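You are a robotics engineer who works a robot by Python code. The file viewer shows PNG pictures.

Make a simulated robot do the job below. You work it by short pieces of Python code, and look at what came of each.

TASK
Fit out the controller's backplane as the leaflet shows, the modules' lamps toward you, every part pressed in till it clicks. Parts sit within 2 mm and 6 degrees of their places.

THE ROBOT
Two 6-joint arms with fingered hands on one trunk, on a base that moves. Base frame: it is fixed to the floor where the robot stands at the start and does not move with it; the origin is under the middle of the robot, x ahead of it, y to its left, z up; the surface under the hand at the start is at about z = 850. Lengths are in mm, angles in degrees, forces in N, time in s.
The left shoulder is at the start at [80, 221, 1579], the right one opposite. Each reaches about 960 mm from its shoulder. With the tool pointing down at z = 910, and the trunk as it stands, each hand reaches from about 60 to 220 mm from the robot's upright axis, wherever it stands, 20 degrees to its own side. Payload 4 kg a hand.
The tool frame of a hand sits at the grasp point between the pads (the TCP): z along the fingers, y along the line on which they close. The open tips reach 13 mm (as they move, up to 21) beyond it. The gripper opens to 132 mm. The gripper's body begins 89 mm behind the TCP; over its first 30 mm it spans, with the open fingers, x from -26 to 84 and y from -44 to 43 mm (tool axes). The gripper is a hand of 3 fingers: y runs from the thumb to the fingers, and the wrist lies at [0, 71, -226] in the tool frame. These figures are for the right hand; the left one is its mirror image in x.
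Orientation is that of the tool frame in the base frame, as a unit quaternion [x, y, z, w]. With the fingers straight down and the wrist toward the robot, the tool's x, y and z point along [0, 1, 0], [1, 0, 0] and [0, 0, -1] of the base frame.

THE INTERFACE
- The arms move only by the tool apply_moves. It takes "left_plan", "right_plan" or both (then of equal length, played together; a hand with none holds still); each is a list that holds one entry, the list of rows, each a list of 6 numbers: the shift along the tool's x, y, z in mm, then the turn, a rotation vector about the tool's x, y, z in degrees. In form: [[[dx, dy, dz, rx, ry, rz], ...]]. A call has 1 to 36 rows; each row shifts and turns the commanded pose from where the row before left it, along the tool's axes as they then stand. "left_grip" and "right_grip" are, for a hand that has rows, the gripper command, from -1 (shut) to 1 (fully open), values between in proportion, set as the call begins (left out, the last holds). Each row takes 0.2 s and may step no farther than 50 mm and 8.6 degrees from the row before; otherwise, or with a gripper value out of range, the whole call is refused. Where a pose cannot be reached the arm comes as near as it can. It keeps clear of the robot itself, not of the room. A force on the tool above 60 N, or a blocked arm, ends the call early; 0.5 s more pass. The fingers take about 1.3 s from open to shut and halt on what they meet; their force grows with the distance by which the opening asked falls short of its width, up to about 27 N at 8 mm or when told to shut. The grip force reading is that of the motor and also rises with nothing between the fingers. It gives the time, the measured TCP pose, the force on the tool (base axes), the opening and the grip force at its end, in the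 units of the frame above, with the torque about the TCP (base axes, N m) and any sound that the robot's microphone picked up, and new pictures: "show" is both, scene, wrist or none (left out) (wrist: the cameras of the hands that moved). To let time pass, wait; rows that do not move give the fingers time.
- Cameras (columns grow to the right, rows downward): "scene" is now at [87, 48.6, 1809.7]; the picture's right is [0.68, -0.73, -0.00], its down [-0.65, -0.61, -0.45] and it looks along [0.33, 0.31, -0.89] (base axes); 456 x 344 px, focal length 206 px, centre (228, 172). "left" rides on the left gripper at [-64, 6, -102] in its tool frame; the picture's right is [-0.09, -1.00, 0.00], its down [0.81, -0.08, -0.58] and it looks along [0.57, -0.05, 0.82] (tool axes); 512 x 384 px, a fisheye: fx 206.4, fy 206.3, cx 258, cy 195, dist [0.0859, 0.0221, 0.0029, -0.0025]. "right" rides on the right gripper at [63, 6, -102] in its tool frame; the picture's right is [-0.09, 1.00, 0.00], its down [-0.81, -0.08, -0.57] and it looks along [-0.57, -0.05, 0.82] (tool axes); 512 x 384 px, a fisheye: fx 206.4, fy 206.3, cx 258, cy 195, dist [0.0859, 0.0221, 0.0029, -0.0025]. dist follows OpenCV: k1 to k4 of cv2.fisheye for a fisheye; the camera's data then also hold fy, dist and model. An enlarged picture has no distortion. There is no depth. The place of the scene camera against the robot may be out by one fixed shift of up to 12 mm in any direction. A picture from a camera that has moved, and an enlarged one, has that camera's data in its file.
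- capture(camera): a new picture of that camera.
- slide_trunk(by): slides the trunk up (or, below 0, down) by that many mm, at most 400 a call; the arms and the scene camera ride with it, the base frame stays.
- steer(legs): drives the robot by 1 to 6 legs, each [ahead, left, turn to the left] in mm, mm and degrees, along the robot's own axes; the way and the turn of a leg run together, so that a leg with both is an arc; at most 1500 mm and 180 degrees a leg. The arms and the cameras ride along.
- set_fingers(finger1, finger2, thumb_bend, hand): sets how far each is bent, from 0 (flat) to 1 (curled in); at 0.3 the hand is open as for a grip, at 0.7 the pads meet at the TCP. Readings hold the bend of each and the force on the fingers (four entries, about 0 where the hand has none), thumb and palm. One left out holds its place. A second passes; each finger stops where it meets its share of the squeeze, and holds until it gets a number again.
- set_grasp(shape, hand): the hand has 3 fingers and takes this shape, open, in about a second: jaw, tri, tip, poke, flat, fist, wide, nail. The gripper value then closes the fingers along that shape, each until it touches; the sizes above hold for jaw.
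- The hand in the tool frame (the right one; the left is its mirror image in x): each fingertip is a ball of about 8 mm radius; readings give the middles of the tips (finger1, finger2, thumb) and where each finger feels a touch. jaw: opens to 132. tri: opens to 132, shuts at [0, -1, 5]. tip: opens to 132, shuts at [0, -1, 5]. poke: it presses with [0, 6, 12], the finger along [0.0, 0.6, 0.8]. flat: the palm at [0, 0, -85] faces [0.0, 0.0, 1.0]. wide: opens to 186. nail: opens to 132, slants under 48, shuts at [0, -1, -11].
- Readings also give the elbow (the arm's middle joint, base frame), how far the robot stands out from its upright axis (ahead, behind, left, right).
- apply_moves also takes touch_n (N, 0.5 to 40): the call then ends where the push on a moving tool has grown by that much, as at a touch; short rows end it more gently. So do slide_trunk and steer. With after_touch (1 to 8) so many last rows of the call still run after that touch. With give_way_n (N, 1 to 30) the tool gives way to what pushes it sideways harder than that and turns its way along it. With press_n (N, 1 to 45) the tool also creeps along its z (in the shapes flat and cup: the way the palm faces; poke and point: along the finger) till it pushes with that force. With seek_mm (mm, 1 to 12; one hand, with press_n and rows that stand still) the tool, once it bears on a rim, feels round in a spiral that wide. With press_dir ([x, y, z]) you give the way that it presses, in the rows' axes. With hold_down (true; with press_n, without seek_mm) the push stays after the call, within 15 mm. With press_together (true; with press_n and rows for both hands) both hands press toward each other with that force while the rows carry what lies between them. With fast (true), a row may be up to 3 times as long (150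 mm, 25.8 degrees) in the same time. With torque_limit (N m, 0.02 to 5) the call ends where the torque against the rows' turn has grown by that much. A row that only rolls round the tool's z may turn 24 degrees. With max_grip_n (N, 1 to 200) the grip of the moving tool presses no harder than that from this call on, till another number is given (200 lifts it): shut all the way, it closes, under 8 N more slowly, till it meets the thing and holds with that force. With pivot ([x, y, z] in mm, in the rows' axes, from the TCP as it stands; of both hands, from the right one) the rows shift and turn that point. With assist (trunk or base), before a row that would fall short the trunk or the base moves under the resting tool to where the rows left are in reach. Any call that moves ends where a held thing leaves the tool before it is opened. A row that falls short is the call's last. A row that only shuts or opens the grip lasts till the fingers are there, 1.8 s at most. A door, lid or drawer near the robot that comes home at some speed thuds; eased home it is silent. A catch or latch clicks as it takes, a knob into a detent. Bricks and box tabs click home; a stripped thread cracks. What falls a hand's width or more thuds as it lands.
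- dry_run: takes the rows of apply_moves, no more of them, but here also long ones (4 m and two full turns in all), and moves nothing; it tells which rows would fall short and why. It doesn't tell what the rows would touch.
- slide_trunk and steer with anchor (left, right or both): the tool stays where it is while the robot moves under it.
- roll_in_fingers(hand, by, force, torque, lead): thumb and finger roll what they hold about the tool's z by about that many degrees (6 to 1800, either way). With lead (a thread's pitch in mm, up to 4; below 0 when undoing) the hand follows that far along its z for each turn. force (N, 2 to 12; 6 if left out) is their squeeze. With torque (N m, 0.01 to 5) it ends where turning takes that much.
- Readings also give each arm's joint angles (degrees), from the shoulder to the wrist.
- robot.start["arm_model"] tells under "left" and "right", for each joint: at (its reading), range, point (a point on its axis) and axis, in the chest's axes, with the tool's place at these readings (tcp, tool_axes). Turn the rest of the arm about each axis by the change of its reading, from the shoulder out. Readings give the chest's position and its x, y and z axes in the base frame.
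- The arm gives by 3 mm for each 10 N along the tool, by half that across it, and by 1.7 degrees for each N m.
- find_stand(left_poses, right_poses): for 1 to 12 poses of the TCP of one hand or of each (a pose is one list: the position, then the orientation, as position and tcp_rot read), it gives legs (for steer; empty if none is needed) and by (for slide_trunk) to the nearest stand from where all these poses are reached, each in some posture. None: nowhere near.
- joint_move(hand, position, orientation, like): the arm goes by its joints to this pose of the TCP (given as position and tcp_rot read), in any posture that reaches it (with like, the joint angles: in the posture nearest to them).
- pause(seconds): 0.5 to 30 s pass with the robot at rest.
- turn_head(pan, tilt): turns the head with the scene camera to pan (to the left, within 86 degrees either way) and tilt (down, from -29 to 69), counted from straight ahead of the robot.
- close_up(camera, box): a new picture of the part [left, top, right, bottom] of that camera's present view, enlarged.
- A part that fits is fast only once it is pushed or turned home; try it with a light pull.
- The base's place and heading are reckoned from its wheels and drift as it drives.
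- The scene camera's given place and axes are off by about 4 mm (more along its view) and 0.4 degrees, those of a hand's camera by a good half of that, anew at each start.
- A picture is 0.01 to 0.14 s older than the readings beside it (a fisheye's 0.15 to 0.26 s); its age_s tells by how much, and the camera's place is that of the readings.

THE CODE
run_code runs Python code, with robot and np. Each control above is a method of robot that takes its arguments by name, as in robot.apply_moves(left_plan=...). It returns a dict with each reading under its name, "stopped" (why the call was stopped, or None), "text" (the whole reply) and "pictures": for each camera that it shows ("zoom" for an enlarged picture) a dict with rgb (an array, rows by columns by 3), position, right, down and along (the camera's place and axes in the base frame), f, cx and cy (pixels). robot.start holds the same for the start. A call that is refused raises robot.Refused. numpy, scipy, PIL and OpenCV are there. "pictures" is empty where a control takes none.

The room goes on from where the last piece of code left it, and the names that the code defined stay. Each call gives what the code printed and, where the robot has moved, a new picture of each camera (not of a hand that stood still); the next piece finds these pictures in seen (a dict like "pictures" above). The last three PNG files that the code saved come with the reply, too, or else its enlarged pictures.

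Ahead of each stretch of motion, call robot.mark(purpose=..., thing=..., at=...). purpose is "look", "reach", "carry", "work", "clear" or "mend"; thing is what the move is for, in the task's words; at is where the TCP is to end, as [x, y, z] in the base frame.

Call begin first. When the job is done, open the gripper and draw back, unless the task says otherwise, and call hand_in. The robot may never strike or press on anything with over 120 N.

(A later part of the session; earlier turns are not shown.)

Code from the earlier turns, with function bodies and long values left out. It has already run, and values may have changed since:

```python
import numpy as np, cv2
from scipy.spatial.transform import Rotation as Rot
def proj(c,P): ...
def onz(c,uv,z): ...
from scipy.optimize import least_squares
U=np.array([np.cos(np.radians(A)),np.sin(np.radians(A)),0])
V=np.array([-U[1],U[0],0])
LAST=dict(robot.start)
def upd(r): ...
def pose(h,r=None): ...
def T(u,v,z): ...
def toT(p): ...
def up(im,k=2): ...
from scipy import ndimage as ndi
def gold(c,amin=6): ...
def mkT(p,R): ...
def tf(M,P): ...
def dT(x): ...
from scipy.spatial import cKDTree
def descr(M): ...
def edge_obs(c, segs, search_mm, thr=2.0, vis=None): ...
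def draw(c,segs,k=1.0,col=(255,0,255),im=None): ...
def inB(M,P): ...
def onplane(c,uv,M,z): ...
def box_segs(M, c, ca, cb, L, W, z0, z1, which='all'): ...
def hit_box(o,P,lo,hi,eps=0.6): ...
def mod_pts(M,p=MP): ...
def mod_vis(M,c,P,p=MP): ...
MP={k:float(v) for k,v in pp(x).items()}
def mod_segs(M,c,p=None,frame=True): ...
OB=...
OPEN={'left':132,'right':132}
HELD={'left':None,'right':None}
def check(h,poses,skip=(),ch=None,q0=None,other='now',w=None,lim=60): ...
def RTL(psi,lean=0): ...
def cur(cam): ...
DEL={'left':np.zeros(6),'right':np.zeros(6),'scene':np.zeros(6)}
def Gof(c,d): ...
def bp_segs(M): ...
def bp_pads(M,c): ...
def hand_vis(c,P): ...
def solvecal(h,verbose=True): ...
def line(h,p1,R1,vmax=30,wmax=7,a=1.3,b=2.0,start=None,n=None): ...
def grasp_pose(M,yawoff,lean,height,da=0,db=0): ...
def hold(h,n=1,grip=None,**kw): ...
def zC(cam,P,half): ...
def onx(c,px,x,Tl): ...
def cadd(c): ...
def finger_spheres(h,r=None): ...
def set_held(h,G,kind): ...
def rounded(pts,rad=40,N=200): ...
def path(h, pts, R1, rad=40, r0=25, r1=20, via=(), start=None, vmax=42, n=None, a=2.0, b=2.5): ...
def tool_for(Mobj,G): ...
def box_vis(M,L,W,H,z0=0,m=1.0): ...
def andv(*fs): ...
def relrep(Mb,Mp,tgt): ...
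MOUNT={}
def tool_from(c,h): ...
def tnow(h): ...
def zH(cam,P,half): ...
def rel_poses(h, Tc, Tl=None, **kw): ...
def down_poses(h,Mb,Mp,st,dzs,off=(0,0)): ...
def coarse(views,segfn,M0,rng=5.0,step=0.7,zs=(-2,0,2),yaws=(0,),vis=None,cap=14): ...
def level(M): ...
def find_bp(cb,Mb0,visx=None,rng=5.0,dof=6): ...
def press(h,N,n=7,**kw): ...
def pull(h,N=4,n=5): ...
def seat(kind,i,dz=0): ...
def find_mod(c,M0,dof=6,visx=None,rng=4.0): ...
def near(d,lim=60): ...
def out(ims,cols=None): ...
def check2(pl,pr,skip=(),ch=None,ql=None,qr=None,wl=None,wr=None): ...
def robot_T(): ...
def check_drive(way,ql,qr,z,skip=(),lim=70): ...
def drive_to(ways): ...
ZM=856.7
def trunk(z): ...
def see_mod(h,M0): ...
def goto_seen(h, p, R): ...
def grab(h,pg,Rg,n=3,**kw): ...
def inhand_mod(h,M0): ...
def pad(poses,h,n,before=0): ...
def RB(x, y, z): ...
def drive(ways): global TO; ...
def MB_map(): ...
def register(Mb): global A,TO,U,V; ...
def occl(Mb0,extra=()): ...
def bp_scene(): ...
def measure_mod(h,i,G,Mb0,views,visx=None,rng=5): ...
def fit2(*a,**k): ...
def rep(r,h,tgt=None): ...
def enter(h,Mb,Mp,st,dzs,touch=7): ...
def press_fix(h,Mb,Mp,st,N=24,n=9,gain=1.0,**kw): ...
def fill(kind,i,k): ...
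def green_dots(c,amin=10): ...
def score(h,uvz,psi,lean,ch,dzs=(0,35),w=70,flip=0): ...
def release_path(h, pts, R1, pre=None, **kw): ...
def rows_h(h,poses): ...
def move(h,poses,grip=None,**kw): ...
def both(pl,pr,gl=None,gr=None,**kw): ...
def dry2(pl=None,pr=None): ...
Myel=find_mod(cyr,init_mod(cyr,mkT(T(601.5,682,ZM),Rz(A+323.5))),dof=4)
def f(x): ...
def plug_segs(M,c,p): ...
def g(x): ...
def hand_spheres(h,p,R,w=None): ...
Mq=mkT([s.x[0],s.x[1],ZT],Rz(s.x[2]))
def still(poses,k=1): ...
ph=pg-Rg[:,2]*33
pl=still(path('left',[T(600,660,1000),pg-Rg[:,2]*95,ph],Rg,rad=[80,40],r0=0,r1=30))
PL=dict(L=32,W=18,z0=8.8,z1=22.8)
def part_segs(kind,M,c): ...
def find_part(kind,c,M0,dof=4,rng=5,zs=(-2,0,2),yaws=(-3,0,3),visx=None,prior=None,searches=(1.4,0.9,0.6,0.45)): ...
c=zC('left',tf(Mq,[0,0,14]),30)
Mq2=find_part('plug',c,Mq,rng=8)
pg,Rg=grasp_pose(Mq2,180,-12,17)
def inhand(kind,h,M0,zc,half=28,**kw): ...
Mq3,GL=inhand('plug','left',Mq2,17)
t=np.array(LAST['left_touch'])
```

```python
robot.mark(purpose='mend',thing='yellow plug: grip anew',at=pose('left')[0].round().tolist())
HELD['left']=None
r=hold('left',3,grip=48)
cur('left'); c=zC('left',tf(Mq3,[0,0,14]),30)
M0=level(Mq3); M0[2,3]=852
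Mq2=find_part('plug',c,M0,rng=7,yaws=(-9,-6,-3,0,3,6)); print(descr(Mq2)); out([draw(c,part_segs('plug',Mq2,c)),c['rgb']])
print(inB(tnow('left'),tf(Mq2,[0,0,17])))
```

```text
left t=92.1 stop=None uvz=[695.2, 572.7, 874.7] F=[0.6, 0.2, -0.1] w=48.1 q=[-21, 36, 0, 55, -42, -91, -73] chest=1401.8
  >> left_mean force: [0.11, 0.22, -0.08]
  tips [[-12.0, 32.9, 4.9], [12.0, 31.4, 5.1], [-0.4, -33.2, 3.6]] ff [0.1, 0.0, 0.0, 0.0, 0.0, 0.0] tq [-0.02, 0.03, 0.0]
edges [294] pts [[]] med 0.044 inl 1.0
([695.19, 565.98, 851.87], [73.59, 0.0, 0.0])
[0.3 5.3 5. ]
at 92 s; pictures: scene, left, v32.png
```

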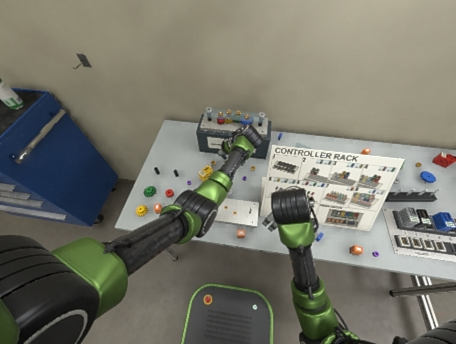

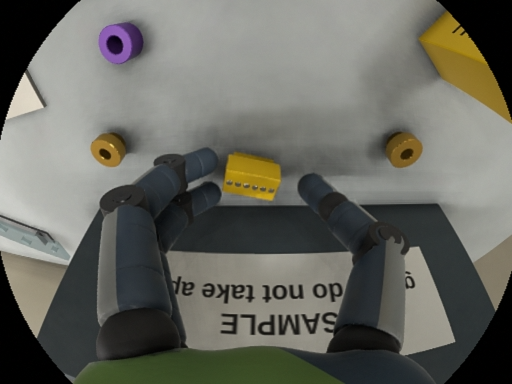

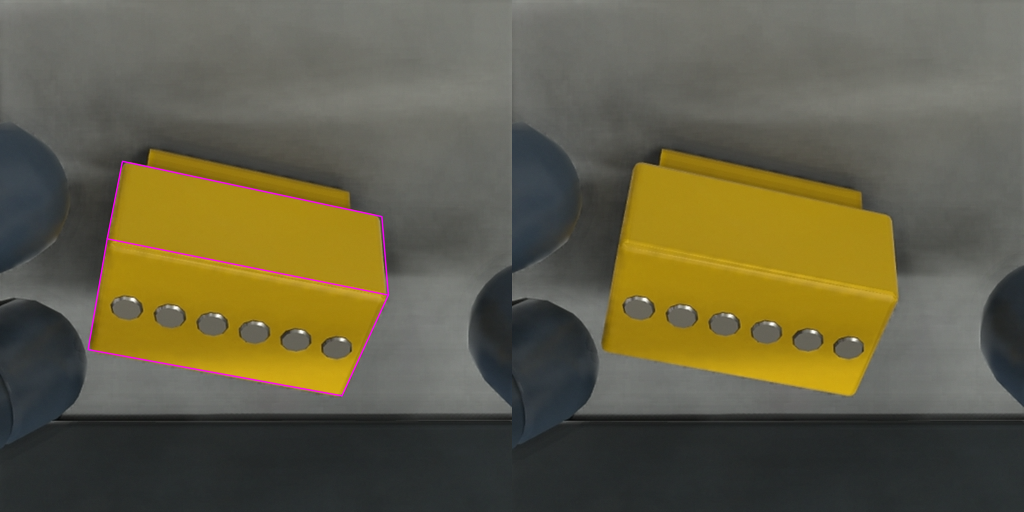

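```python
print('box face',toT(onz(c,[(100,420),(480,417)],851.9)))
pg,Rg=grasp_pose(Mq2,180,-10,15)
def grab(h,pg,Rg,n=3,w=0,nh=1,**kw):
    p1,R1=goto_seen(h,pg,Rg)
    r=move(h,line(h,p1,R1,n=n))
    if not r['stopped']: r=hold(h,nh,grip=w,**kw); print('  touch',r.get(h+'_touch'))
    return r
r=grab('left',pg,Rg,n=2,w=24.5,nh=5)
Mq3,GL=inhand('plug','left',Mq2,15)
```

```text
box face [[739.9 539.9 851.9]
 [740.2 602.1 851.9]]
left t=93.0 stop=None uvz=[694.4, 568.3, 870.5] F=[0.4, 0.3, -0.5] w=48.1 q=[-21, 36, 0, 55, -41, -87, -81] chest=1401.8 err=[-0.7, 1.1, -1.8]
left t=95.3 stop=None uvz=[694.3, 568.1, 870.7] F=[-0.1, 0.7, -0.3] w=25.7 q=[-21, 36, 0, 55, -41, -87, -81] chest=1401.8
  >> left_mean force: [0.23, 0.08, 0.49]
  tips [[-11.9, 24.2, 5.4], [12.1, 20.3, 5.0], [-0.3, -20.4, 4.3]] ff [3.4, 0.6, 0.1, 0.1, 2.8, 0.0] tq [-0.02, 0.02, -0.01]
  touch [[-11.0, 17.8, 4.5], [4.3, 19.0, 4.2], [-0.8, -12.7, 4.1]]
edges [290] pts [[]] med 0.02 inl 0.98
([688.27, 565.94, 857.1], [67.79, -3.04, 0.5]) grip point in tool [-4.9  4.7 -1.7]
at 95 s; pictures: scene, left, v33.png
```

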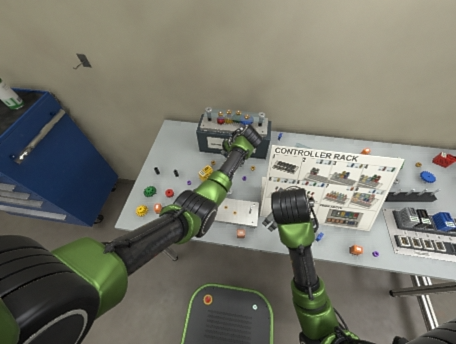

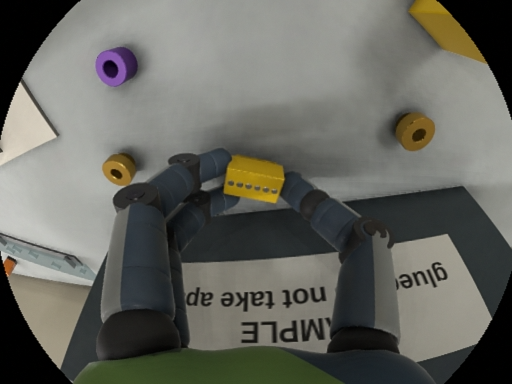

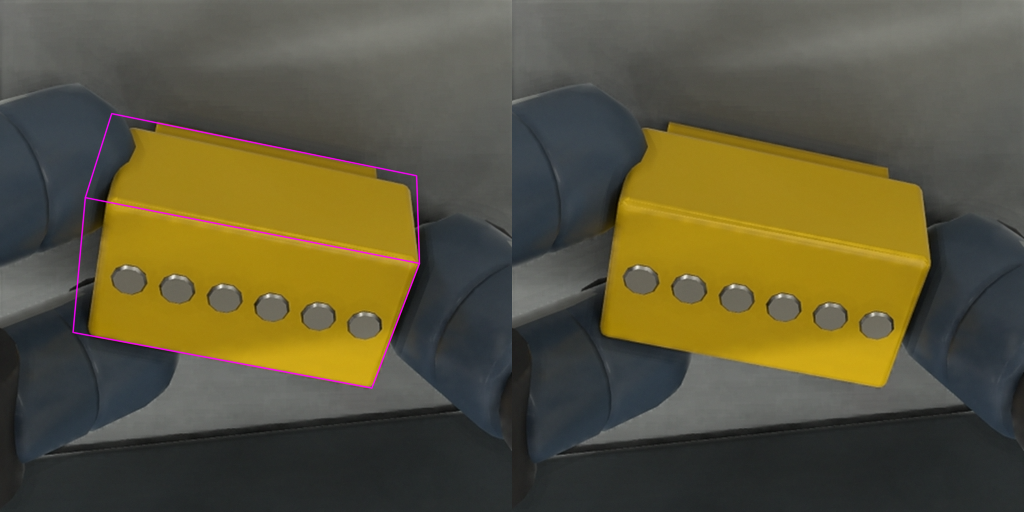

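```python
c=zC('left',tf(Mq2,[0,0,15]),28)
M=find_part('plug',c,Mq2,dof=4,rng=6,zs=(0,),yaws=(-12,-9,-6,-3,0),prior=lambda y:np.array([y[2]*3])); M=find_part('plug',c,M,dof=6,rng=0,searches=(0.8,0.5,0.4)); print(descr(M))
G=np.linalg.inv(tnow('left'))@M; print('centre',tf(G,[0,0,15]),'corners at finger end',tf(G,[[-16,9,15],[-16,-9,15]]),'thumb end',tf(G,[16,0,15]))
t=np.array(LAST['left_touch']); print('touch in plug frame',inB(G,t)); print('tips in plug frame',inB(G,np.array(LAST['left_fingertips'])))
im=draw(c,part_segs('plug',M,c),1.5)
for t in LAST['left_fingertips']:
    P=tf(tnow('left'),t); q=proj(c,P)*1.5; cv2.circle(im,tuple(np.round(q).astype(int)),int(8*c['f']*1.5/np.linalg.norm(P-c['position'])),(0,255,255),1)
out([im])
```

```text
edges [282] pts [[]] med 0.051 inl 0.98
edges [288] pts [[]] med 0.031 inl 1.0
([693.28, 564.69, 852.93], [66.43, -1.32, -2.76])
centre [-1.3  3.9  3.1] corners at finger end [[-12.1  18.7   2.1]
 [  5.6  20.9   4.2]] thumb end [  0.7 -12.    3.1]
touch in plug frame [[-15.    7.7  12.7]
 [-14.3  -7.5  14.9]
 [ 16.5   1.5  13.8]]
tips in plug frame [[-21.5   7.7  11.8]
 [-14.6 -15.4  15. ]
 [ 24.2   1.9  13.5]]
at 95 s; pictures: v34.png
```

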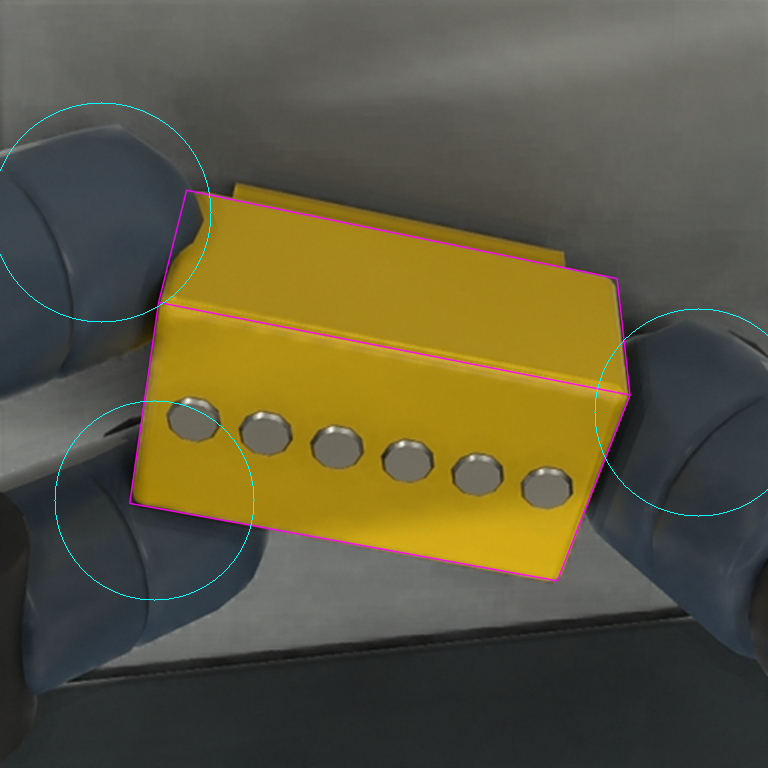

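```python
# take the bias found by touch into the left camera's mount (tool x -1.3, y +0.7)
DEL['left'][:3]+=MOUNT['left'][:3,:3].T@np.array([-1.3,0.7,0])
r=hold('left',5,grip=0); print(r.get('left_touch'))
cur('left'); M0=tnow('left')@mkT([-1.3,0.7,0],np.eye(3))@G
c=zC('left',tf(M0,[0,0,15]),28)
M=find_part('plug',c,M0,dof=4,rng=5,zs=(-1,0,1),yaws=(-6,-3,0,3),prior=lambda y:np.array([y[2]*1])); M=find_part('plug',c,M,dof=6,rng=0,searches=(0.9,0.6,0.4)); print(descr(M))
GL=np.linalg.inv(tnow('left'))@M; print('centre',tf(GL,[0,0,15]),'touch in plug frame',inB(GL,np.array(LAST['left_touch']))); out([draw(c,part_segs('plug',M,c))])
```

```text
left t=96.6 stop=None uvz=[694.6, 568.5, 870.6] F=[-0.2, 1.3, 0.9] w=25.0 q=[-21, 36, 0, 55, -41, -87, -81] chest=1401.8
  >> left_mean force: [0.15, 0.21, 0.32]
  tips [[-11.3, 24.8, 5.0], [11.9, 9.6, 1.9], [0.2, -15.9, 0.6]] ff [20.8, 4.4, 0.0, 0.1, 22.1, 0.0] tq [-0.03, 0.04, 0.04]
[[-11.2, 21.5, 5.3], [6.1, 8.2, 2.2], [-1.4, -9.3, 2.0]]
edges [189] pts [[]] med 0.082 inl 0.96
edges [191] pts [[]] med 0.088 inl 0.99
([691.17, 562.83, 853.57], [60.67, -1.64, -2.64])
centre [-2.8  6.7  2.3] touch in plug frame [[-16.3   4.4  11.2]
 [  0.5  -9.   16.1]
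 [ 15.9   2.2  15.1]]
at 97 s; pictures: scene, v35.png
```

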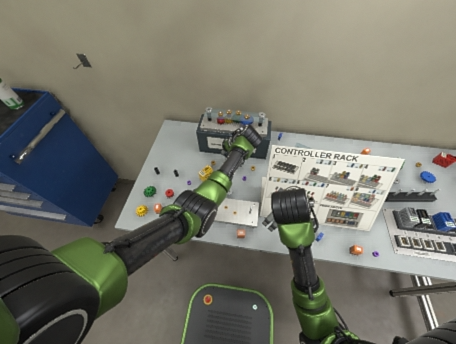

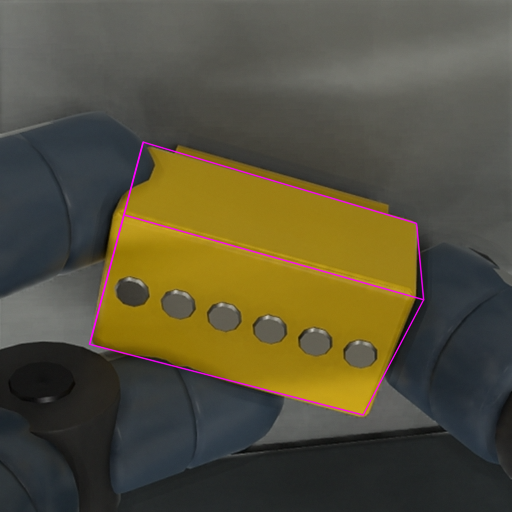

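```python
def screws(c,amin=40):
    # round grey or white screw heads on a plug: blobs that differ from the coloured top
    im=cv2.GaussianBlur(c['rgb'],(0,0),1.0).astype(float); sat=(im.max(2)-im.min(2))/(im.max(2)+8)
    hi=np.percentile(sat,97); m=sat>0.62*hi; holes=ndi.binary_fill_holes(m)&~m
    lab,n=ndi.label(holes); idx=np.arange(1,n+1)
    if n==0: return np.zeros((0,2)),np.zeros(0)
    ar=np.array(ndi.sum(holes,lab,idx)).reshape(-1); cm=np.array(ndi.center_of_mass(holes,lab,idx)).reshape(-1,2)[:,::-1]; k=(ar>amin)&(ar<3000)
    return cm[k],ar[k]
d,ar=screws(c); print(onplane(c,d,M,23.2).round(2).tolist(),ar)
def circ_segs(M,ca,cb,r,z,n=8):
    t=np.linspace(0,2*np.pi,n+1); P=tf(M,np.c_[ca+r*np.cos(t),cb+r*np.sin(t),np.full(n+1,z)]); return [(P[i],P[i+1],None) for i in range(n)]
def plug_full(M,c,p):
    s=box_segs(M,c,0,0,32,p['W'],p['z0'],p['z1'])
    for k in np.arange(6)-2.5: s+=circ_segs(M,k*p['sp'],0,p['sr'],p['z1']+p['sh'])
    return s
P0=dict(W=18,z0=8.8,z1=22.8,sp=5.0,sr=1.85,sh=0.4); ks=['W','z0','sp','sr','sh']
g=lambda x:M@dT(x[:6])
x0=np.r_[np.zeros(6),[P0[k] for k in ks]]
x=fit2([c],lambda x,c_:plug_full(g(x),c_,{**P0,**dict(zip(ks,x[6:]))}),None,x0,searches=(0.9,0.7,0.5,0.4),vis=lambda x,c_,P:hand_vis(c_,P),prior=lambda y:(y[6:]-x0[6:])*0.3,thr=1.0)
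print(x.round(2).tolist(),descr(g(x))); P1={**P0,**dict(zip(ks,x[6:]))}
out([draw(c,plug_full(g(x),c,P1),1.4)])
```

```text
[[-13.2, 0.17, 23.2], [-8.18, 0.12, 23.2], [-3.12, 0.1, 23.2], [1.96, 0.08, 23.2], [7.12, 0.05, 23.2], [12.3, 0.03, 23.2]] [727. 733. 719. 705. 695. 695.]
edges [277] pts [[]] med 0.093 inl 0.97
[0.0, 0.0, 0.0, 0.0, 0.0, 0.0, 18.0, 8.8, 5.0, 1.85, 0.4] ([691.17, 562.83, 853.57], [60.67, -1.64, -2.64])
at 97 s; pictures: v36.png
```

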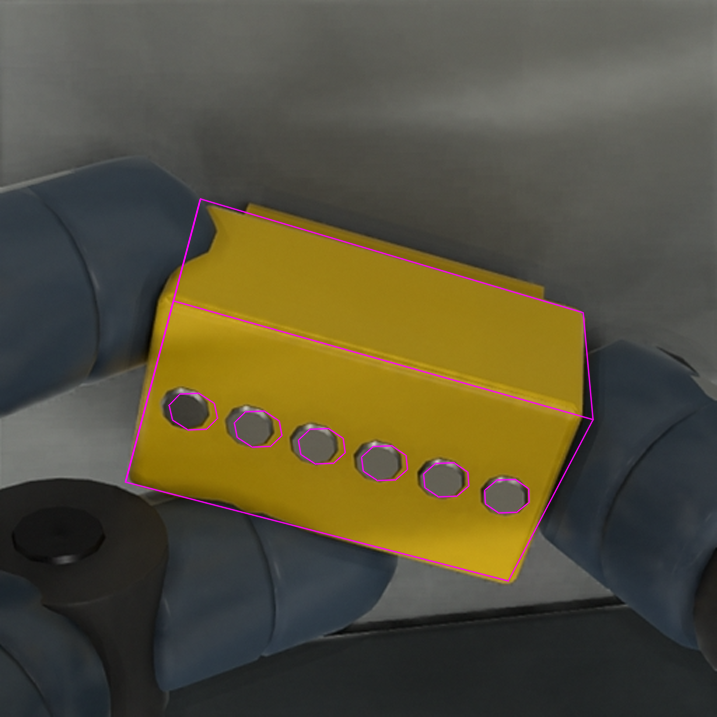

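```python
DET={'gold':gold,'dots':green_dots,'screws':screws}
def fit_pose(views,segfn,ptfn,M0,dof=6,searches=(1.2,0.8,0.5,0.4),gates=None,vis=None,prior=None,thr=1.5,wp=3,pivot=(0,0,0),verbose=True):
    M=M0.copy(); Pv=mkT(pivot,np.eye(3)); Pi=np.linalg.inv(Pv)
    ex=(lambda y:y) if dof==6 else (lambda y:np.array([y[0],y[1],y[2],0,0,y[3]]))
    for it,sm in enumerate(searches):
        gate=gates[it] if gates else max(0.8,sm*1.3); D=[]; cnt=[]
        for c in views:
            vf=(lambda c_,P:vis(M,c_,P)) if vis else None; sg=segfn(M,c) if sm>0 else []
            o=edge_obs(c,sg,sm,thr,vf) if sg else np.zeros((0,7)); Pl=np.zeros((0,3))
            if len(o):
                P0=np.array([s[0] for s in sg]); P1=np.array([s[1] for s in sg]); i=o[:,0].astype(int); Pl=inB(M,P0[i]+(P1[i]-P0[i])*o[:,1:2])
            Q=[np.zeros((0,3))];dq=[np.zeros((0,2))];sq=[np.zeros(0)]
            for W,nm in (ptfn(M,c) if ptfn else []):
                if '_'+nm not in c: c['_'+nm]=DET[nm](c)[0]
                d=c['_'+nm]
                if not len(d) or not len(W): continue
                sc=c['f']/np.linalg.norm(W-c['position'],axis=1); dd,j=cKDTree(d).query(proj(c,W)); k=dd<gate*sc
                if vf: k&=vf(c,W)
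                Q.append(inB(M,W[k])); dq.append(d[j[k]]); sq.append(sc[k])
            D.append((c,Pl,o,np.vstack(Q),np.vstack(dq),np.concatenate(sq))); cnt.append((len(o),len(D[-1][3])))
        def f(y):
            Mn=M@Pv@dT(ex(y))@Pi; r=[np.zeros(1)]
            for c,Pl,o,Q,dq,sq in D:
                if len(o): r.append(((proj(c,tf(Mn,Pl))-o[:,2:4])*o[:,4:6]).sum(1)/o[:,6])
                if len(Q): r+=[((proj(c,tf(Mn,Q))-dq)/sq[:,None]).ravel()]*wp
            if prior is not None:
                E=Pi@np.linalg.inv(M0)@Mn@Pv; r.append(np.r_[E[:3,3],np.degrees(Rot.from_matrix(E[:3,:3]).as_rotvec())]*np.array(prior))
            return np.concatenate(r)
        s=least_squares(lambda y:f(y-1),np.ones(dof),loss='cauchy',f_scale=max(0.1,max(sm,gate/2)*0.25)); M=M@Pv@dT(ex(s.x-1))@Pi
    if verbose: print('fit',cnt,'med',round(float(np.median(np.abs(s.fun))),3),'inl',round(float((np.abs(s.fun)<0.3).mean()),2))
    return M
def round_box_segs(M,c,L,W,z0,z1,r=0.8,ridge=True):
    # silhouettes of a box with rounded edges lie a little inside the sharp corners
    o=inB(M,c['position']); lo=np.array([-L/2,-W/2,z0]); hi=np.array([L/2,W/2,z1]); out_=[]
    visf=lambda ax,s:(o[ax]>hi[ax]-r) if s else (o[ax]<lo[ax]+r)
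    for ax in range(3):
        a1,a2=[k for k in range(3) if k!=ax]
        for s1 in (0,1):
            for s2 in (0,1):
                f1,f2=visf(a1,s1),visf(a2,s2)
                if not(f1 or f2) or (f1 and f2 and not ridge): continue
                C=np.zeros(3); n0=np.zeros(3); n0[a1]=2*s1-1; n0[a2]=2*s2-1
                C[a1]=(lo,hi)[s1][a1]-n0[a1]*r; C[a2]=(lo,hi)[s2][a2]-n0[a2]*r
                if f1 and f2: n=n0/np.sqrt(2)
                else:
                    d=o-C; d[ax]=0; n=np.cross(d,np.eye(3)[ax]); n/=np.linalg.norm(n); n*=np.sign(n@n0)
                P0=C+n*r; P0[ax]=lo[ax]+r; P1=P0.copy(); P1[ax]=hi[ax]-r; out_.append((tf(M,P0),tf(M,P1),None))
    return out_
PL=dict(L=32,W=18,z0=8.6,z1=23.0)
def part_segs(kind,M,c):
    if kind=='plug': return round_box_segs(M,c,PL['L'],PL['W'],PL['z0'],PL['z1'],0.8,ridge=False)
    if kind=='plugk': return round_box_segs(M,c,PL['L'],PL['W'],PL['z0'],PL['z1'],0.8,ridge=False)
def part_pts(kind,M,c):
    if kind=='plug': return [(tf(M,[[k*5.08,0,PL['z1']+0.3] for k in np.arange(6)-2.5]),'screws')]
    return []
def find_part(kind,views,M0,dof=4,rng=5,zs=(-2,0,2),yaws=(-3,0,3),visx=None,prior=None,searches=(1.4,0.9,0.6,0.45),zc=15):
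    views=views if isinstance(views,list) else [views]; vx=andv(hand_vis,visx) if visx else hand_vis
    M1=coarse(views,lambda M,c_:part_segs(kind,M,c_),M0,rng=rng,zs=zs,yaws=yaws,vis=vx) if rng else M0
    return fit_pose(views,lambda M,c_:part_segs(kind,M,c_),lambda M,c_:part_pts(kind,M,c_),M1,dof,searches,vis=lambda M,c_,P:vx(c_,P),prior=prior,thr=1.0,wp=6,pivot=(0,0,zc))
for W,z0 in ((18,8.6),(18,9.0),(18,8.0)):
    PL.update(W=W,z0=z0); M2=find_part('plug',c,M,dof=6,rng=0); print(z0,descr(M2))
PL.update(z0=9.0); M2=find_part('plug',c,M,dof=6,rng=0)
GL=np.linalg.inv(tnow('left'))@M2; print('touch in plug frame',inB(GL,np.array(LAST['left_touch']))); set_held('left',GL,'plug')
out([draw(c,part_segs('plug',M2,c)+box_segs(M2,c,0,0,26,12,2,9),1.4)])
```

```text
fit [(117, 6)] med 0.016 inl 0.96
8.6 ([688.91, 566.45, 853.37], [66.68, -8.74, 6.54])
fit [(142, 5)] med 0.024 inl 0.94
9.0 ([689.49, 563.68, 856.45], [64.0, -5.02, -4.64])
fit [(122, 6)] med 0.018 inl 0.96
8.0 ([690.18, 565.63, 853.36], [66.15, -8.07, 2.58])
fit [(142, 5)] med 0.024 inl 0.94
touch in plug frame [[-15.6   3.3   9.4]
 [  0.7 -11.2  12.8]
 [ 16.6  -0.8  11.1]]
at 97 s; pictures: v37.png
```

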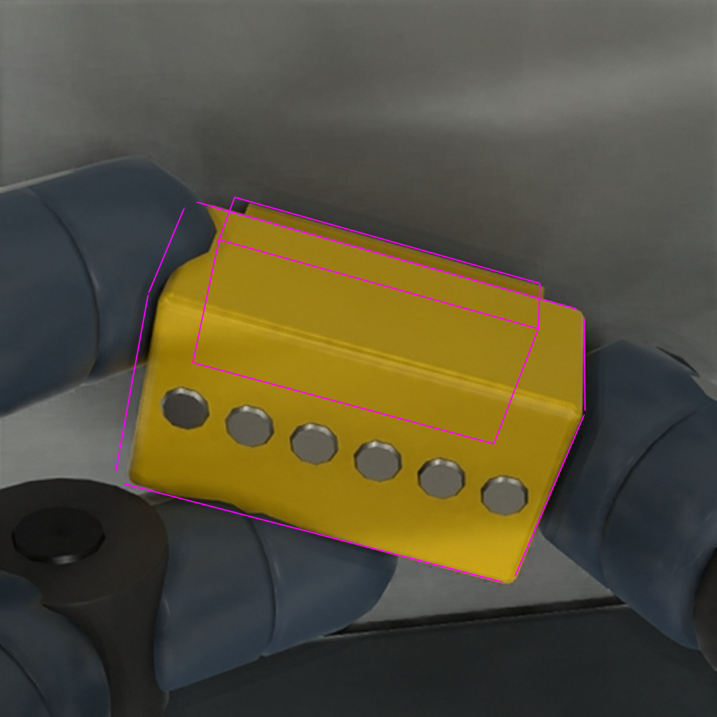

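```python
def hand_vis(c,P):
    if 'fing' not in c: return np.ones(len(P),bool)
    S=c['fing']; o=c['position']; d=P-o; L=np.linalg.norm(d,axis=1); d=d/L[:,None]
    t=np.clip((S[:,:3]-o)@d.T,0,L[None,:]-6); Q=o+t[...,None]*d[None]; return (np.linalg.norm(Q-S[:,None,:3],axis=2)>S[:,3:4]-1).all(0)
PL=dict(L=32,W=18,z0=9.0,z1=23.0,fz=2.0)
def part_segs(kind,M,c):
    if kind=='plug':
        s=round_box_segs(M,c,PL['L'],PL['W'],PL['z0'],PL['z1'],0.8)
        o=inB(M,c['position']); lo=np.array([-16,-9,PL['z0']]); hi=np.array([16,9,PL['z1']])
        for a,b,_ in box_segs(M,c,0,0,26,12,PL['fz'],PL['z0'],'sil'):
            Q=inB(M,np.array([a+(b-a)*t for t in np.linspace(0,1,13)])); v=~hit_box(o,Q,lo-0.3,hi+0.3,0.01)
            if v.sum()>=3: k=np.where(v)[0]; s.append((tf(M,Q[k[0]]),tf(M,Q[k[-1]]),None))
        return s
for z0,fz in ((9,2),(9,3),(8,2),(9,2.5)):
    PL.update(z0=z0,fz=fz); M2=find_part('plug',c,M,dof=6,rng=0); print(z0,fz,descr(M2))
GL=np.linalg.inv(tnow('left'))@M2; print('touch in plug frame',inB(GL,np.array(LAST['left_touch'])))
out([draw(c,part_segs('plug',M2,c),1.4)])
```

```text
fit [(329, 6)] med 0.058 inl 0.91
9 2 ([691.55, 563.99, 854.15], [64.86, -6.08, -3.9])
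fit [(294, 6)] med 0.047 inl 0.97
9 3 ([690.79, 564.05, 854.11], [64.32, -5.32, -2.38])
fit [(329, 6)] med 0.075 inl 0.92
8 2 ([691.83, 563.97, 853.94], [64.92, -6.22, -3.99])
fit [(312, 6)] med 0.051 inl 0.94
9 2.5 ([691.06, 564.01, 854.21], [64.6, -5.61, -3.13])
touch in plug frame [[-16.2   4.8  11.8]
 [  0.   -9.7  15.5]
 [ 16.    0.5  13.4]]
at 97 s; pictures: v38.png
```

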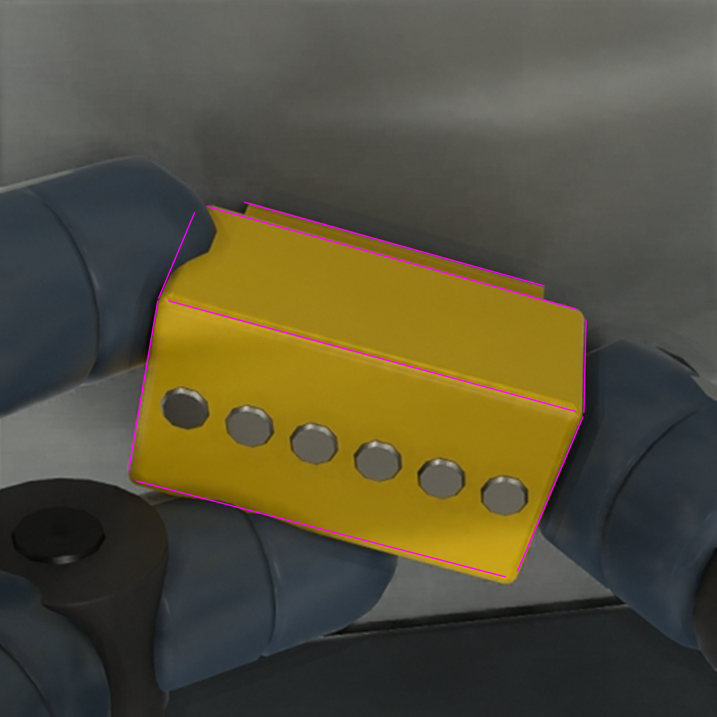

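```python
set_held('left',GL,'plug'); OPEN['left']=26
p0,R0=pose('left')
pl=path('left',[p0+[0,0,115]-U*25,T(560,720,1005),RB(425,330,1000)],RTL(255,-14),rad=[45,80],r0=60,r1=0)
Myel[2,3]=ZM; pk,Rk=grasp_pose(Myel,180,8,35); ph=pk+[0,0,38]
pr=path('right',[T(430,560,1005),pk+[0,0,105]-U*8-V*8,ph],Rk,rad=[70,45],r0=0,r1=30)
n=len(pr)+8; print(len(pl),len(pr)); pl=pad(pl,'left',n+1); pr=still(pad(pr,'right',n,8))
Ql,Qr=check2(pl,pr,wr=80); dry2(pl,pr)
```

```text
13 12
left rows 21 bad [] end q [11.0, -6.0, 0.0, 137.0, -30.0, -98.0, -124.0] minmargin 9.5 {'leaf': (48, 0), 'sample': (20, 0), 'sample2': (47, 0), 'table': (13, 0), 'sample1': (28, 0), 'other': (51, 15)}
right rows 21 bad [] end q [-43.0, 39.0, 0.0, 61.0, -38.0, -85.0, -99.0] minmargin 6.7 {'leaf': (35, 9), 'yellow': (15, 19)}
['every row is in reach']
at 97 s; pictures: scene
```

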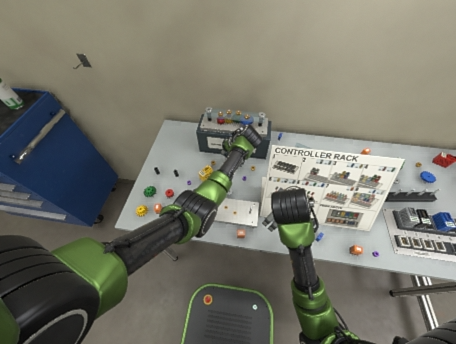

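```python
pr=path('right',[T(400,570,1005),pk+[0,0,105]-U*8-V*8,ph],Rk,rad=[70,45],r0=0,r1=30); pr=still(pad(pr,'right',len(pr)+8,8)); pl=pad(pl[:13],'left',len(pr))
check2(pl,pr,wr=80)
robot.mark(purpose='reach',thing='yellow module (left hand carries the yellow plug back)',at=pk.round().tolist())
r=both(pl,pr,gr=80); print(r['left_finger forces'],r['left_fingertips'])
Myel2,c=see_mod('right',Myel)
pk,Rk=grasp_pose(Myel2,180,8,35); print(inB(tnow('right'),pk))
```

```text
left rows 22 bad [] end q [11.0, -6.0, 0.0, 137.0, -30.0, -98.0, -124.0] minmargin 9.5 {'leaf': (48, 0), 'sample': (20, 0), 'sample2': (47, 0), 'table': (13, 0), 'sample1': (28, 0), 'other': (39, 15)}
right rows 22 bad [] end q [-43.0, 39.0, 0.0, 61.0, -38.0, -85.0, -99.0] minmargin 4.9 {'leaf': (43, 0), 'yellow': (15, 20)}
left t=102.4 stop=None uvz=[428.4, 832.0, 1000.0] F=[-0.2, 0.6, 0.0] w=23.0 q=[10, -6, 0, 137, -31, -99, -124] chest=1402.9 err=[1.3, 0.1, 0.0]
right t=102.4 stop=None uvz=[601.9, 678.6, 933.8] F=[0.3, 0.7, 0.1] w=77.4 q=[-43, 38, 0, 62, -38, -86, -100] chest=1402.9 err=[1.4, 0.8, -0.4]
[23.2, 3.5, 0.0, 0.0, 21.9, 0.0] [[-12.1, 23.7, 5.6], [12.0, 9.3, 2.8], [0.2, -17.9, 2.5]]
edges [593] pts [[8, 6]] med 0.074 inl 0.96
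([601.71, 680.71, 855.73], [-36.87, 0.0, 0.0])
[ 4.9  1.1 37.7]
at 102 s; pictures: scene, right, left, v39.png
```

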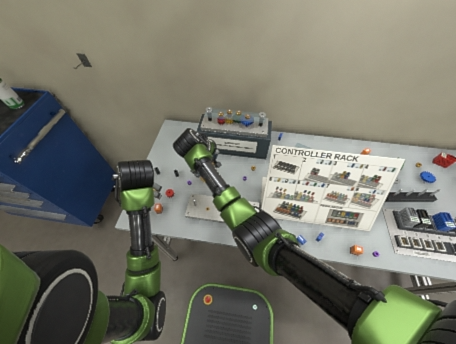

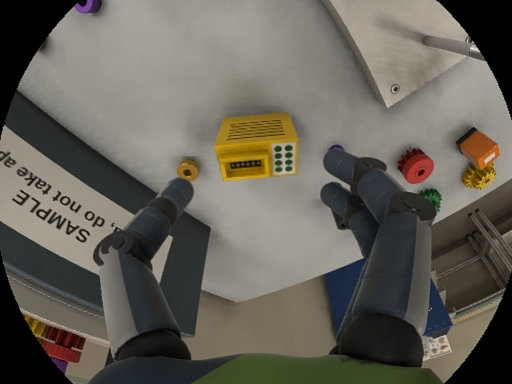

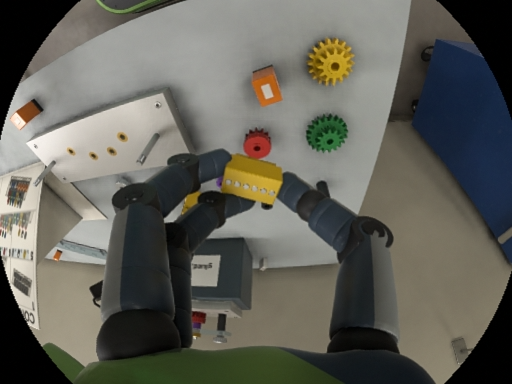

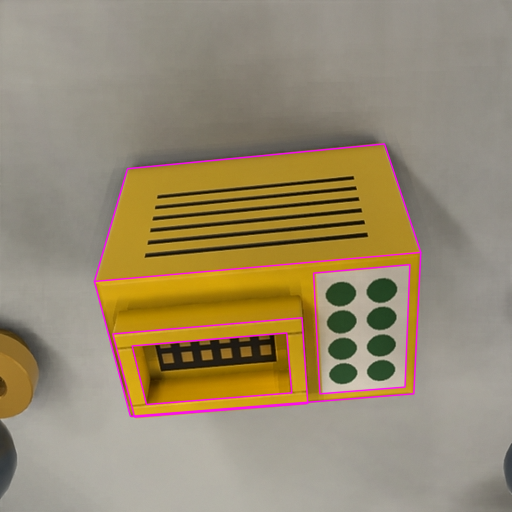

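```python
r=grab('right',pk,Rk)
Myel3,GR=inhand_mod('right',Myel2); OB.pop('yellow')
p0=pose('right')[0]
pr=path('right',[p0+[0,0,125]-U*10,T(410,580,1025),RB(405,-110,1025)],RTL(160,8),rad=[45,70],r0=60,r1=0)
pl=path('left',[RB(360,470,1000),RB(185,590,1000)],RTL(300,-8),rad=120,r0=0,r1=0,n=len(pr))
Ql,Qr=check2(pl,pr); dry2(pl,pr)
check_drive([robot_T(),(-15,380,0),(-15,40,0),(215,-240,10)],Ql[-1],Qr[-1],1402)
```

```text
right t=103.3 stop=None uvz=[599.2, 677.7, 896.6] F=[0.2, -0.5, 0.5] w=77.4 q=[-43, 38, 0, 57, -38, -81, -96] chest=1402.9 err=[-2.1, -1.9, 0.8]
right t=105.2 stop=None uvz=[599.4, 677.4, 896.3] F=[0.3, 0.4, -0.7] w=51.3 q=[-43, 38, 0, 57, -38, -81, -96] chest=1402.9
  >> right_mean force: [0.13, 0.0, -0.17]
  tips [[12.0, 34.0, 5.4], [-11.9, 34.4, 4.8], [-0.2, -33.6, 3.3]] ff [13.2, 13.3, 0.0, 0.1, 26.4, 0.1] tq [0.01, 0.03, 0.0]
  touch [[11.5, 29.0, 4.6], [-12.0, 29.9, 4.4], [-0.5, -26.9, 2.6]]
edges [560] pts [[8, 0]] med 0.068 inl 0.92
([601.35, 680.61, 856.51], [-36.84, -0.9, -0.09]) grip point in tool [-1.4  0.7  4.3]
left rows 14 bad [] end q [68.0, -1.0, 0.0, 132.0, -27.0, -98.0, -136.0] minmargin 10.2 {}
right rows 14 bad [] end q [-22.0, -4.0, 0.0, 141.0, -21.0, -100.0, -146.0] minmargin 6.3 {'leaf': (50, 11), 'table': (18, 0)}
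['every row is in reach']
{('r', 'leaf'): (47, [1.0, 504.0, -0.0]), ('r', 'm0'): (63, [62.0, -53.0, 3.0]), ('r', 'mf0'): (56, [52.0, -42.0, 3.0]), ('r', 'm1'): (63, [71.0, -65.0, 4.0]), ('r', 'mf1'): (56, [129.0, -135.0, 6.0]), ('r', 'pins'): (46, [215.0, -240.0, 10.0]), ('r', 'mf3'): (60, [148.0, -158.0, 7.0]), ('r', 'm3'): (66, [148.0, -158.0, 7.0])}
at 105 s; pictures: scene, right, v40.png
```

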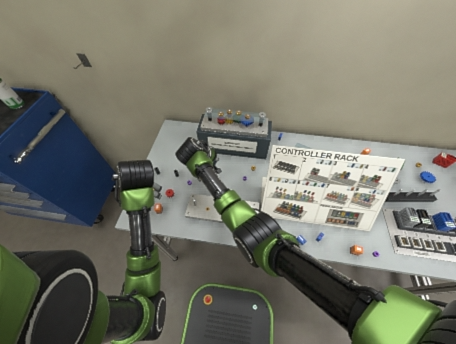

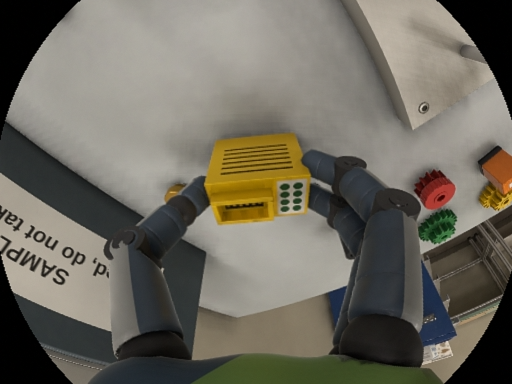

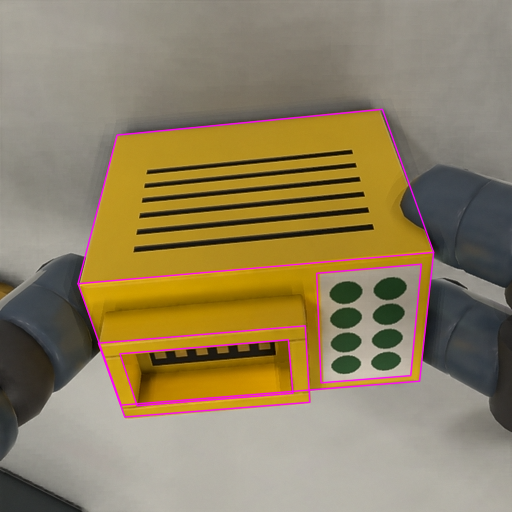

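```python
def drive_to(ways):
    u,v,hd=robot_T(); legs=[]
    for w in ways:
        dh=w[2]-hd; d=np.array([w[0]-u,w[1]-v]); a=np.radians(hd+dh/2)
        legs.append([float(d[0]*np.cos(a)+d[1]*np.sin(a)),float(-d[0]*np.sin(a)+d[1]*np.cos(a)),float(dh)]); u,v,hd=w
    r=upd(robot.steer(legs=legs)); print('legs',np.round(legs).tolist(),'stop',r['stopped'],'t',r['clock'],'at',np.round(robot_T(),1)); return r
robot.mark(purpose='carry',thing='yellow module to slot 3',at=T(501,-210,910).round().tolist())
r=both(pl,pr)
if not r['stopped']: r=drive([(-15,40,0),(215,-240,10)])
```

```text
left t=108.6 stop=None uvz=[187.3, 1092.4, 999.2] F=[0.4, 0.9, -0.2] w=23.3 q=[69, -2, 0, 133, -26, -98, -137] chest=1400.8 err=[-0.8, -0.4, -0.8]
right t=108.6 stop=None uvz=[404.4, 393.1, 1025.4] F=[-0.7, -0.8, -1.3] w=51.0 q=[-22, -4, 0, 142, -21, -101, -146] chest=1400.8 err=[-1.0, 1.1, 0.4]
legs [[-15.0, -464.0, 0.0], [205.0, -299.0, 10.0]] stop None t 113.2 at [ 205.8 -227.4    9.2]
now [ 205.8 -247.9    9.2]
at 113 s; pictures: scene, right, left
```

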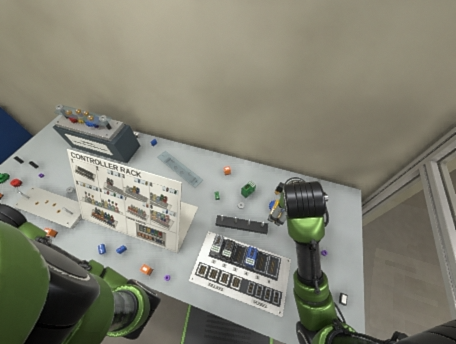

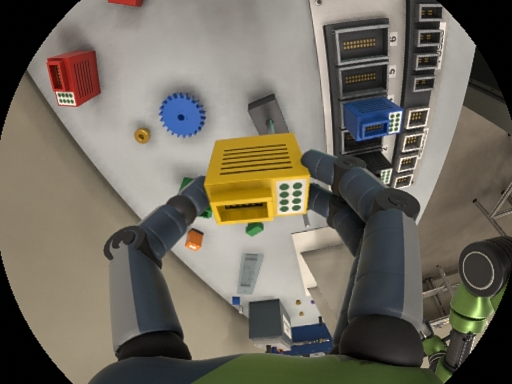

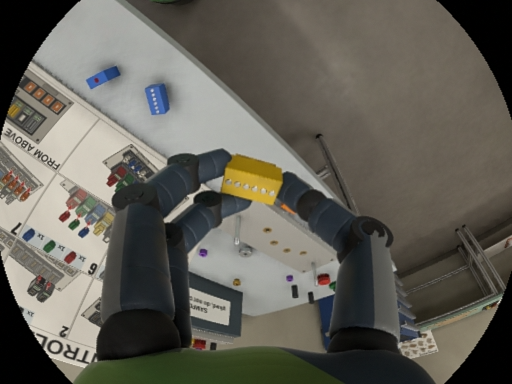

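```python
def fit_bp(views,M0,dof=4,searches=(2.2,1.2,0.7,0.5),visx=None,prior=None):
    vx=andv(hand_vis,visx) if visx else hand_vis
    return fit_pose(views,lambda M,c:bp_segs(M),lambda M,c:[(tf(M,bp_pads(M,c)),'gold')],M0,dof,searches,gates=[min(1.8,max(0.7,s)) for s in searches],vis=lambda M,c,P:vx(c,P),prior=prior,thr=2.0)
def fit_mod(views,M0,dof=4,gates=(3,2,1.2,0.8,0.8),searches=(0,0,0.9,0.6,0.5),prior=None,visx=None,verbose=True):
    def vis(M,c,P):
        v=mod_vis(M,c,P); return v if visx is None else v&visx(c,P)
    return fit_pose(views,mod_segs,lambda M,c:mod_pts(M),M0,dof,searches,gates,vis=vis,prior=prior,thr=2.0,pivot=(0,0,40),verbose=verbose)
def find_mod(c,M0,dof=6,visx=None,rng=4.0):
    vx=andv(hand_vis,visx) if visx else hand_vis; d,_=green_dots(c); M1=M0
    if len(d)>=4:
        Q=onplane(c,d,M0,MP['H'])[:,:2]; Dm=inB(M0,mod_pts(M0)[0][0])[:,:2]; best=(-1,None); tr=cKDTree(Q)
        for q in Q:
            for m in Dm:
                s=q-m
                if np.hypot(*s)>rng*3: continue
                sc=np.exp(-(tr.query(Dm+s)[0]/1.2)**2).sum()-0.01*np.hypot(*s)
                if sc>best[0]: best=(sc,s)
        if best[0]>2.5: M1=M0@dT([*best[1],0,0,0,0])
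    M1=fit_mod([c],M1,dof=4,gates=(2.2,1.5),searches=(0,0),visx=vx,prior=(.01,.01,.05,0,0,.02),verbose=False)
    return fit_mod([c],M1,dof=dof,gates=(1.2,1,0.8,0.6),searches=(1.1,0.8,0.6,0.45),visx=vx)
def bp_scene():
    cur('scene'); M0=MB_map(); cs=[zC('scene',tf(M0,[-45,b,0]),115) for b in (70,-70)]
    M1=coarse(cs,lambda M,c:bp_segs(M),M0,rng=36,step=1.5,zs=(0,),yaws=(-1.2,0,1.2),vis=occl(M0))
    M=fit_bp(cs,M1,dof=4,searches=(2,1.2,0.8),visx=occl(M1),prior=(0,0,5,0,0,0)); print(descr(M)); return M,cs
Ms,cs=bp_scene(); cur('right')
cb=[zC('right',tf(Ms,v[:3]),v[3]) for v in [(0,-80,8,55),(-87,-60,5,75)]]
Mb=find_bp(cb,Ms,occl(Ms,[box_vis(tnow('right')@GR,56,30,58)]),rng=9); print(descr(Mb)); register(Mb); MBP=MB_map()
out([draw(x,bp_segs(Mb)) for x in cb])
ph,Rh=tool_for(MBP@seat('m',2,21),GR)
pr=still(path('right',[ph+[0,0,88],ph],Rh,rad=35,r0=0,r1=55)); check('right',pr); dry2(pr=pr)
```

```text
fit [(786, 58), (824, 41)] med 0.13 inl 0.94
([485.46, -230.41, 867.3], [-1.44, 0.0, 0.0])
fit [(1100, 42), (686, 37)] med 0.095 inl 0.85
([497.42, -233.73, 867.95], [-1.38, 0.14, 0.12])
registered: map was off by [-3.6 -3.2] -0.88 robot [ 209.7 -249.1   10.1]
right rows 9 bad [] end q [-53.0, -19.0, 0.0, 135.0, -32.0, -91.0, -121.0] minmargin 1.6 {'pins': (34, 7), 'plate': (8, 7), 'table': (36, 7), 'm0': (47, 7), 'mf0': (54, 6), 'm1': (8, 7), 'mf1': (14, 6), 'm3': (5, 7), 'mf3': (14, 6)}
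['every row is in reach']
at 113 s; pictures: scene, v41.png
```

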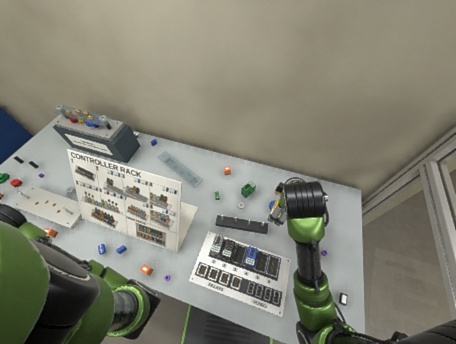

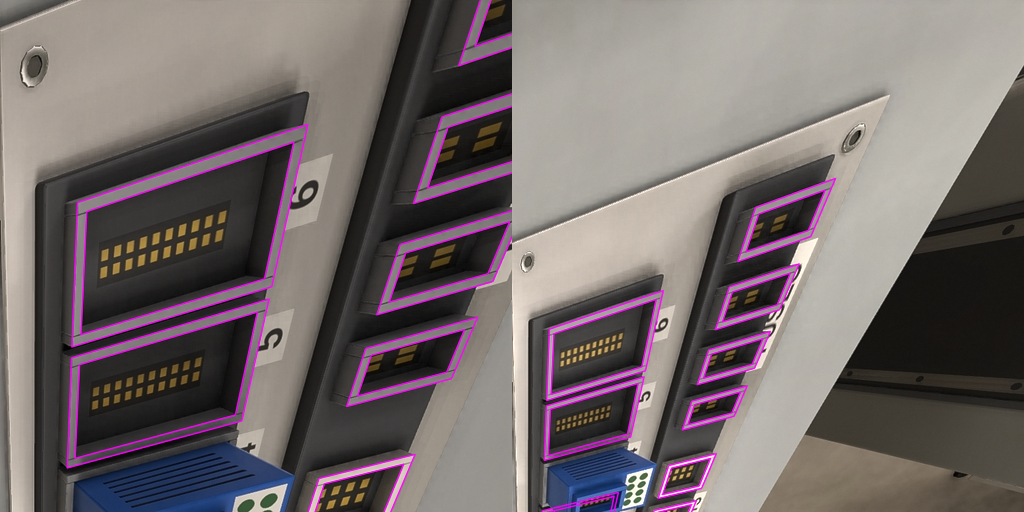

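```python
ph,Rh=tool_for(MBP@seat('m',2,54),GR)
pr=still(path('right',[ph+[0,0,48]+U*15,ph],Rh,rad=30,r0=0,r1=20)); check('right',pr)
r=move('right',pr)
VW=[(0,-60,8,50),(-87,10,5,55),(-87,-70,5,50)]
Mp,Mb,GR,E,cb=measure_mod('right',2,GR,MBP,VW,rng=7)
```

```text
right rows 8 bad [] end q [-53.0, -16.0, 0.0, 140.0, -32.0, -96.0, -125.0] minmargin 3.1 {'pins': (38, 2), 'plate': (41, 6), 'm0': (49, 6), 'mf0': (54, 6), 'm1': (11, 6), 'mf1': (14, 6), 'm3': (11, 6), 'mf3': (14, 6)}
right t=115.7 stop=None uvz=[500.4, -209.6, 964.9] F=[0.1, 0.5, -1.9] w=51.0 q=[-54, -17, 0, 140, -32, -97, -124] chest=1402.4 err=[-1.5, 2.9, 1.2]
fit [(617, 8)] med 0.065 inl 0.91
slip [0.51, 0.45, -0.13] [0.29, 1.06, 0.43]
fit [(636, 32), (643, 16), (742, 8)] med 0.052 inl 0.94
([496.99, -227.23, 866.08], [-0.67, 0.13, 0.09])
part vs seat: da,db,dz [3.47, 0.45, 56.11] roll,pitch,yaw [0.14, 0.9, 0.56]
at 116 s; pictures: scene, right, left, v42.png
```

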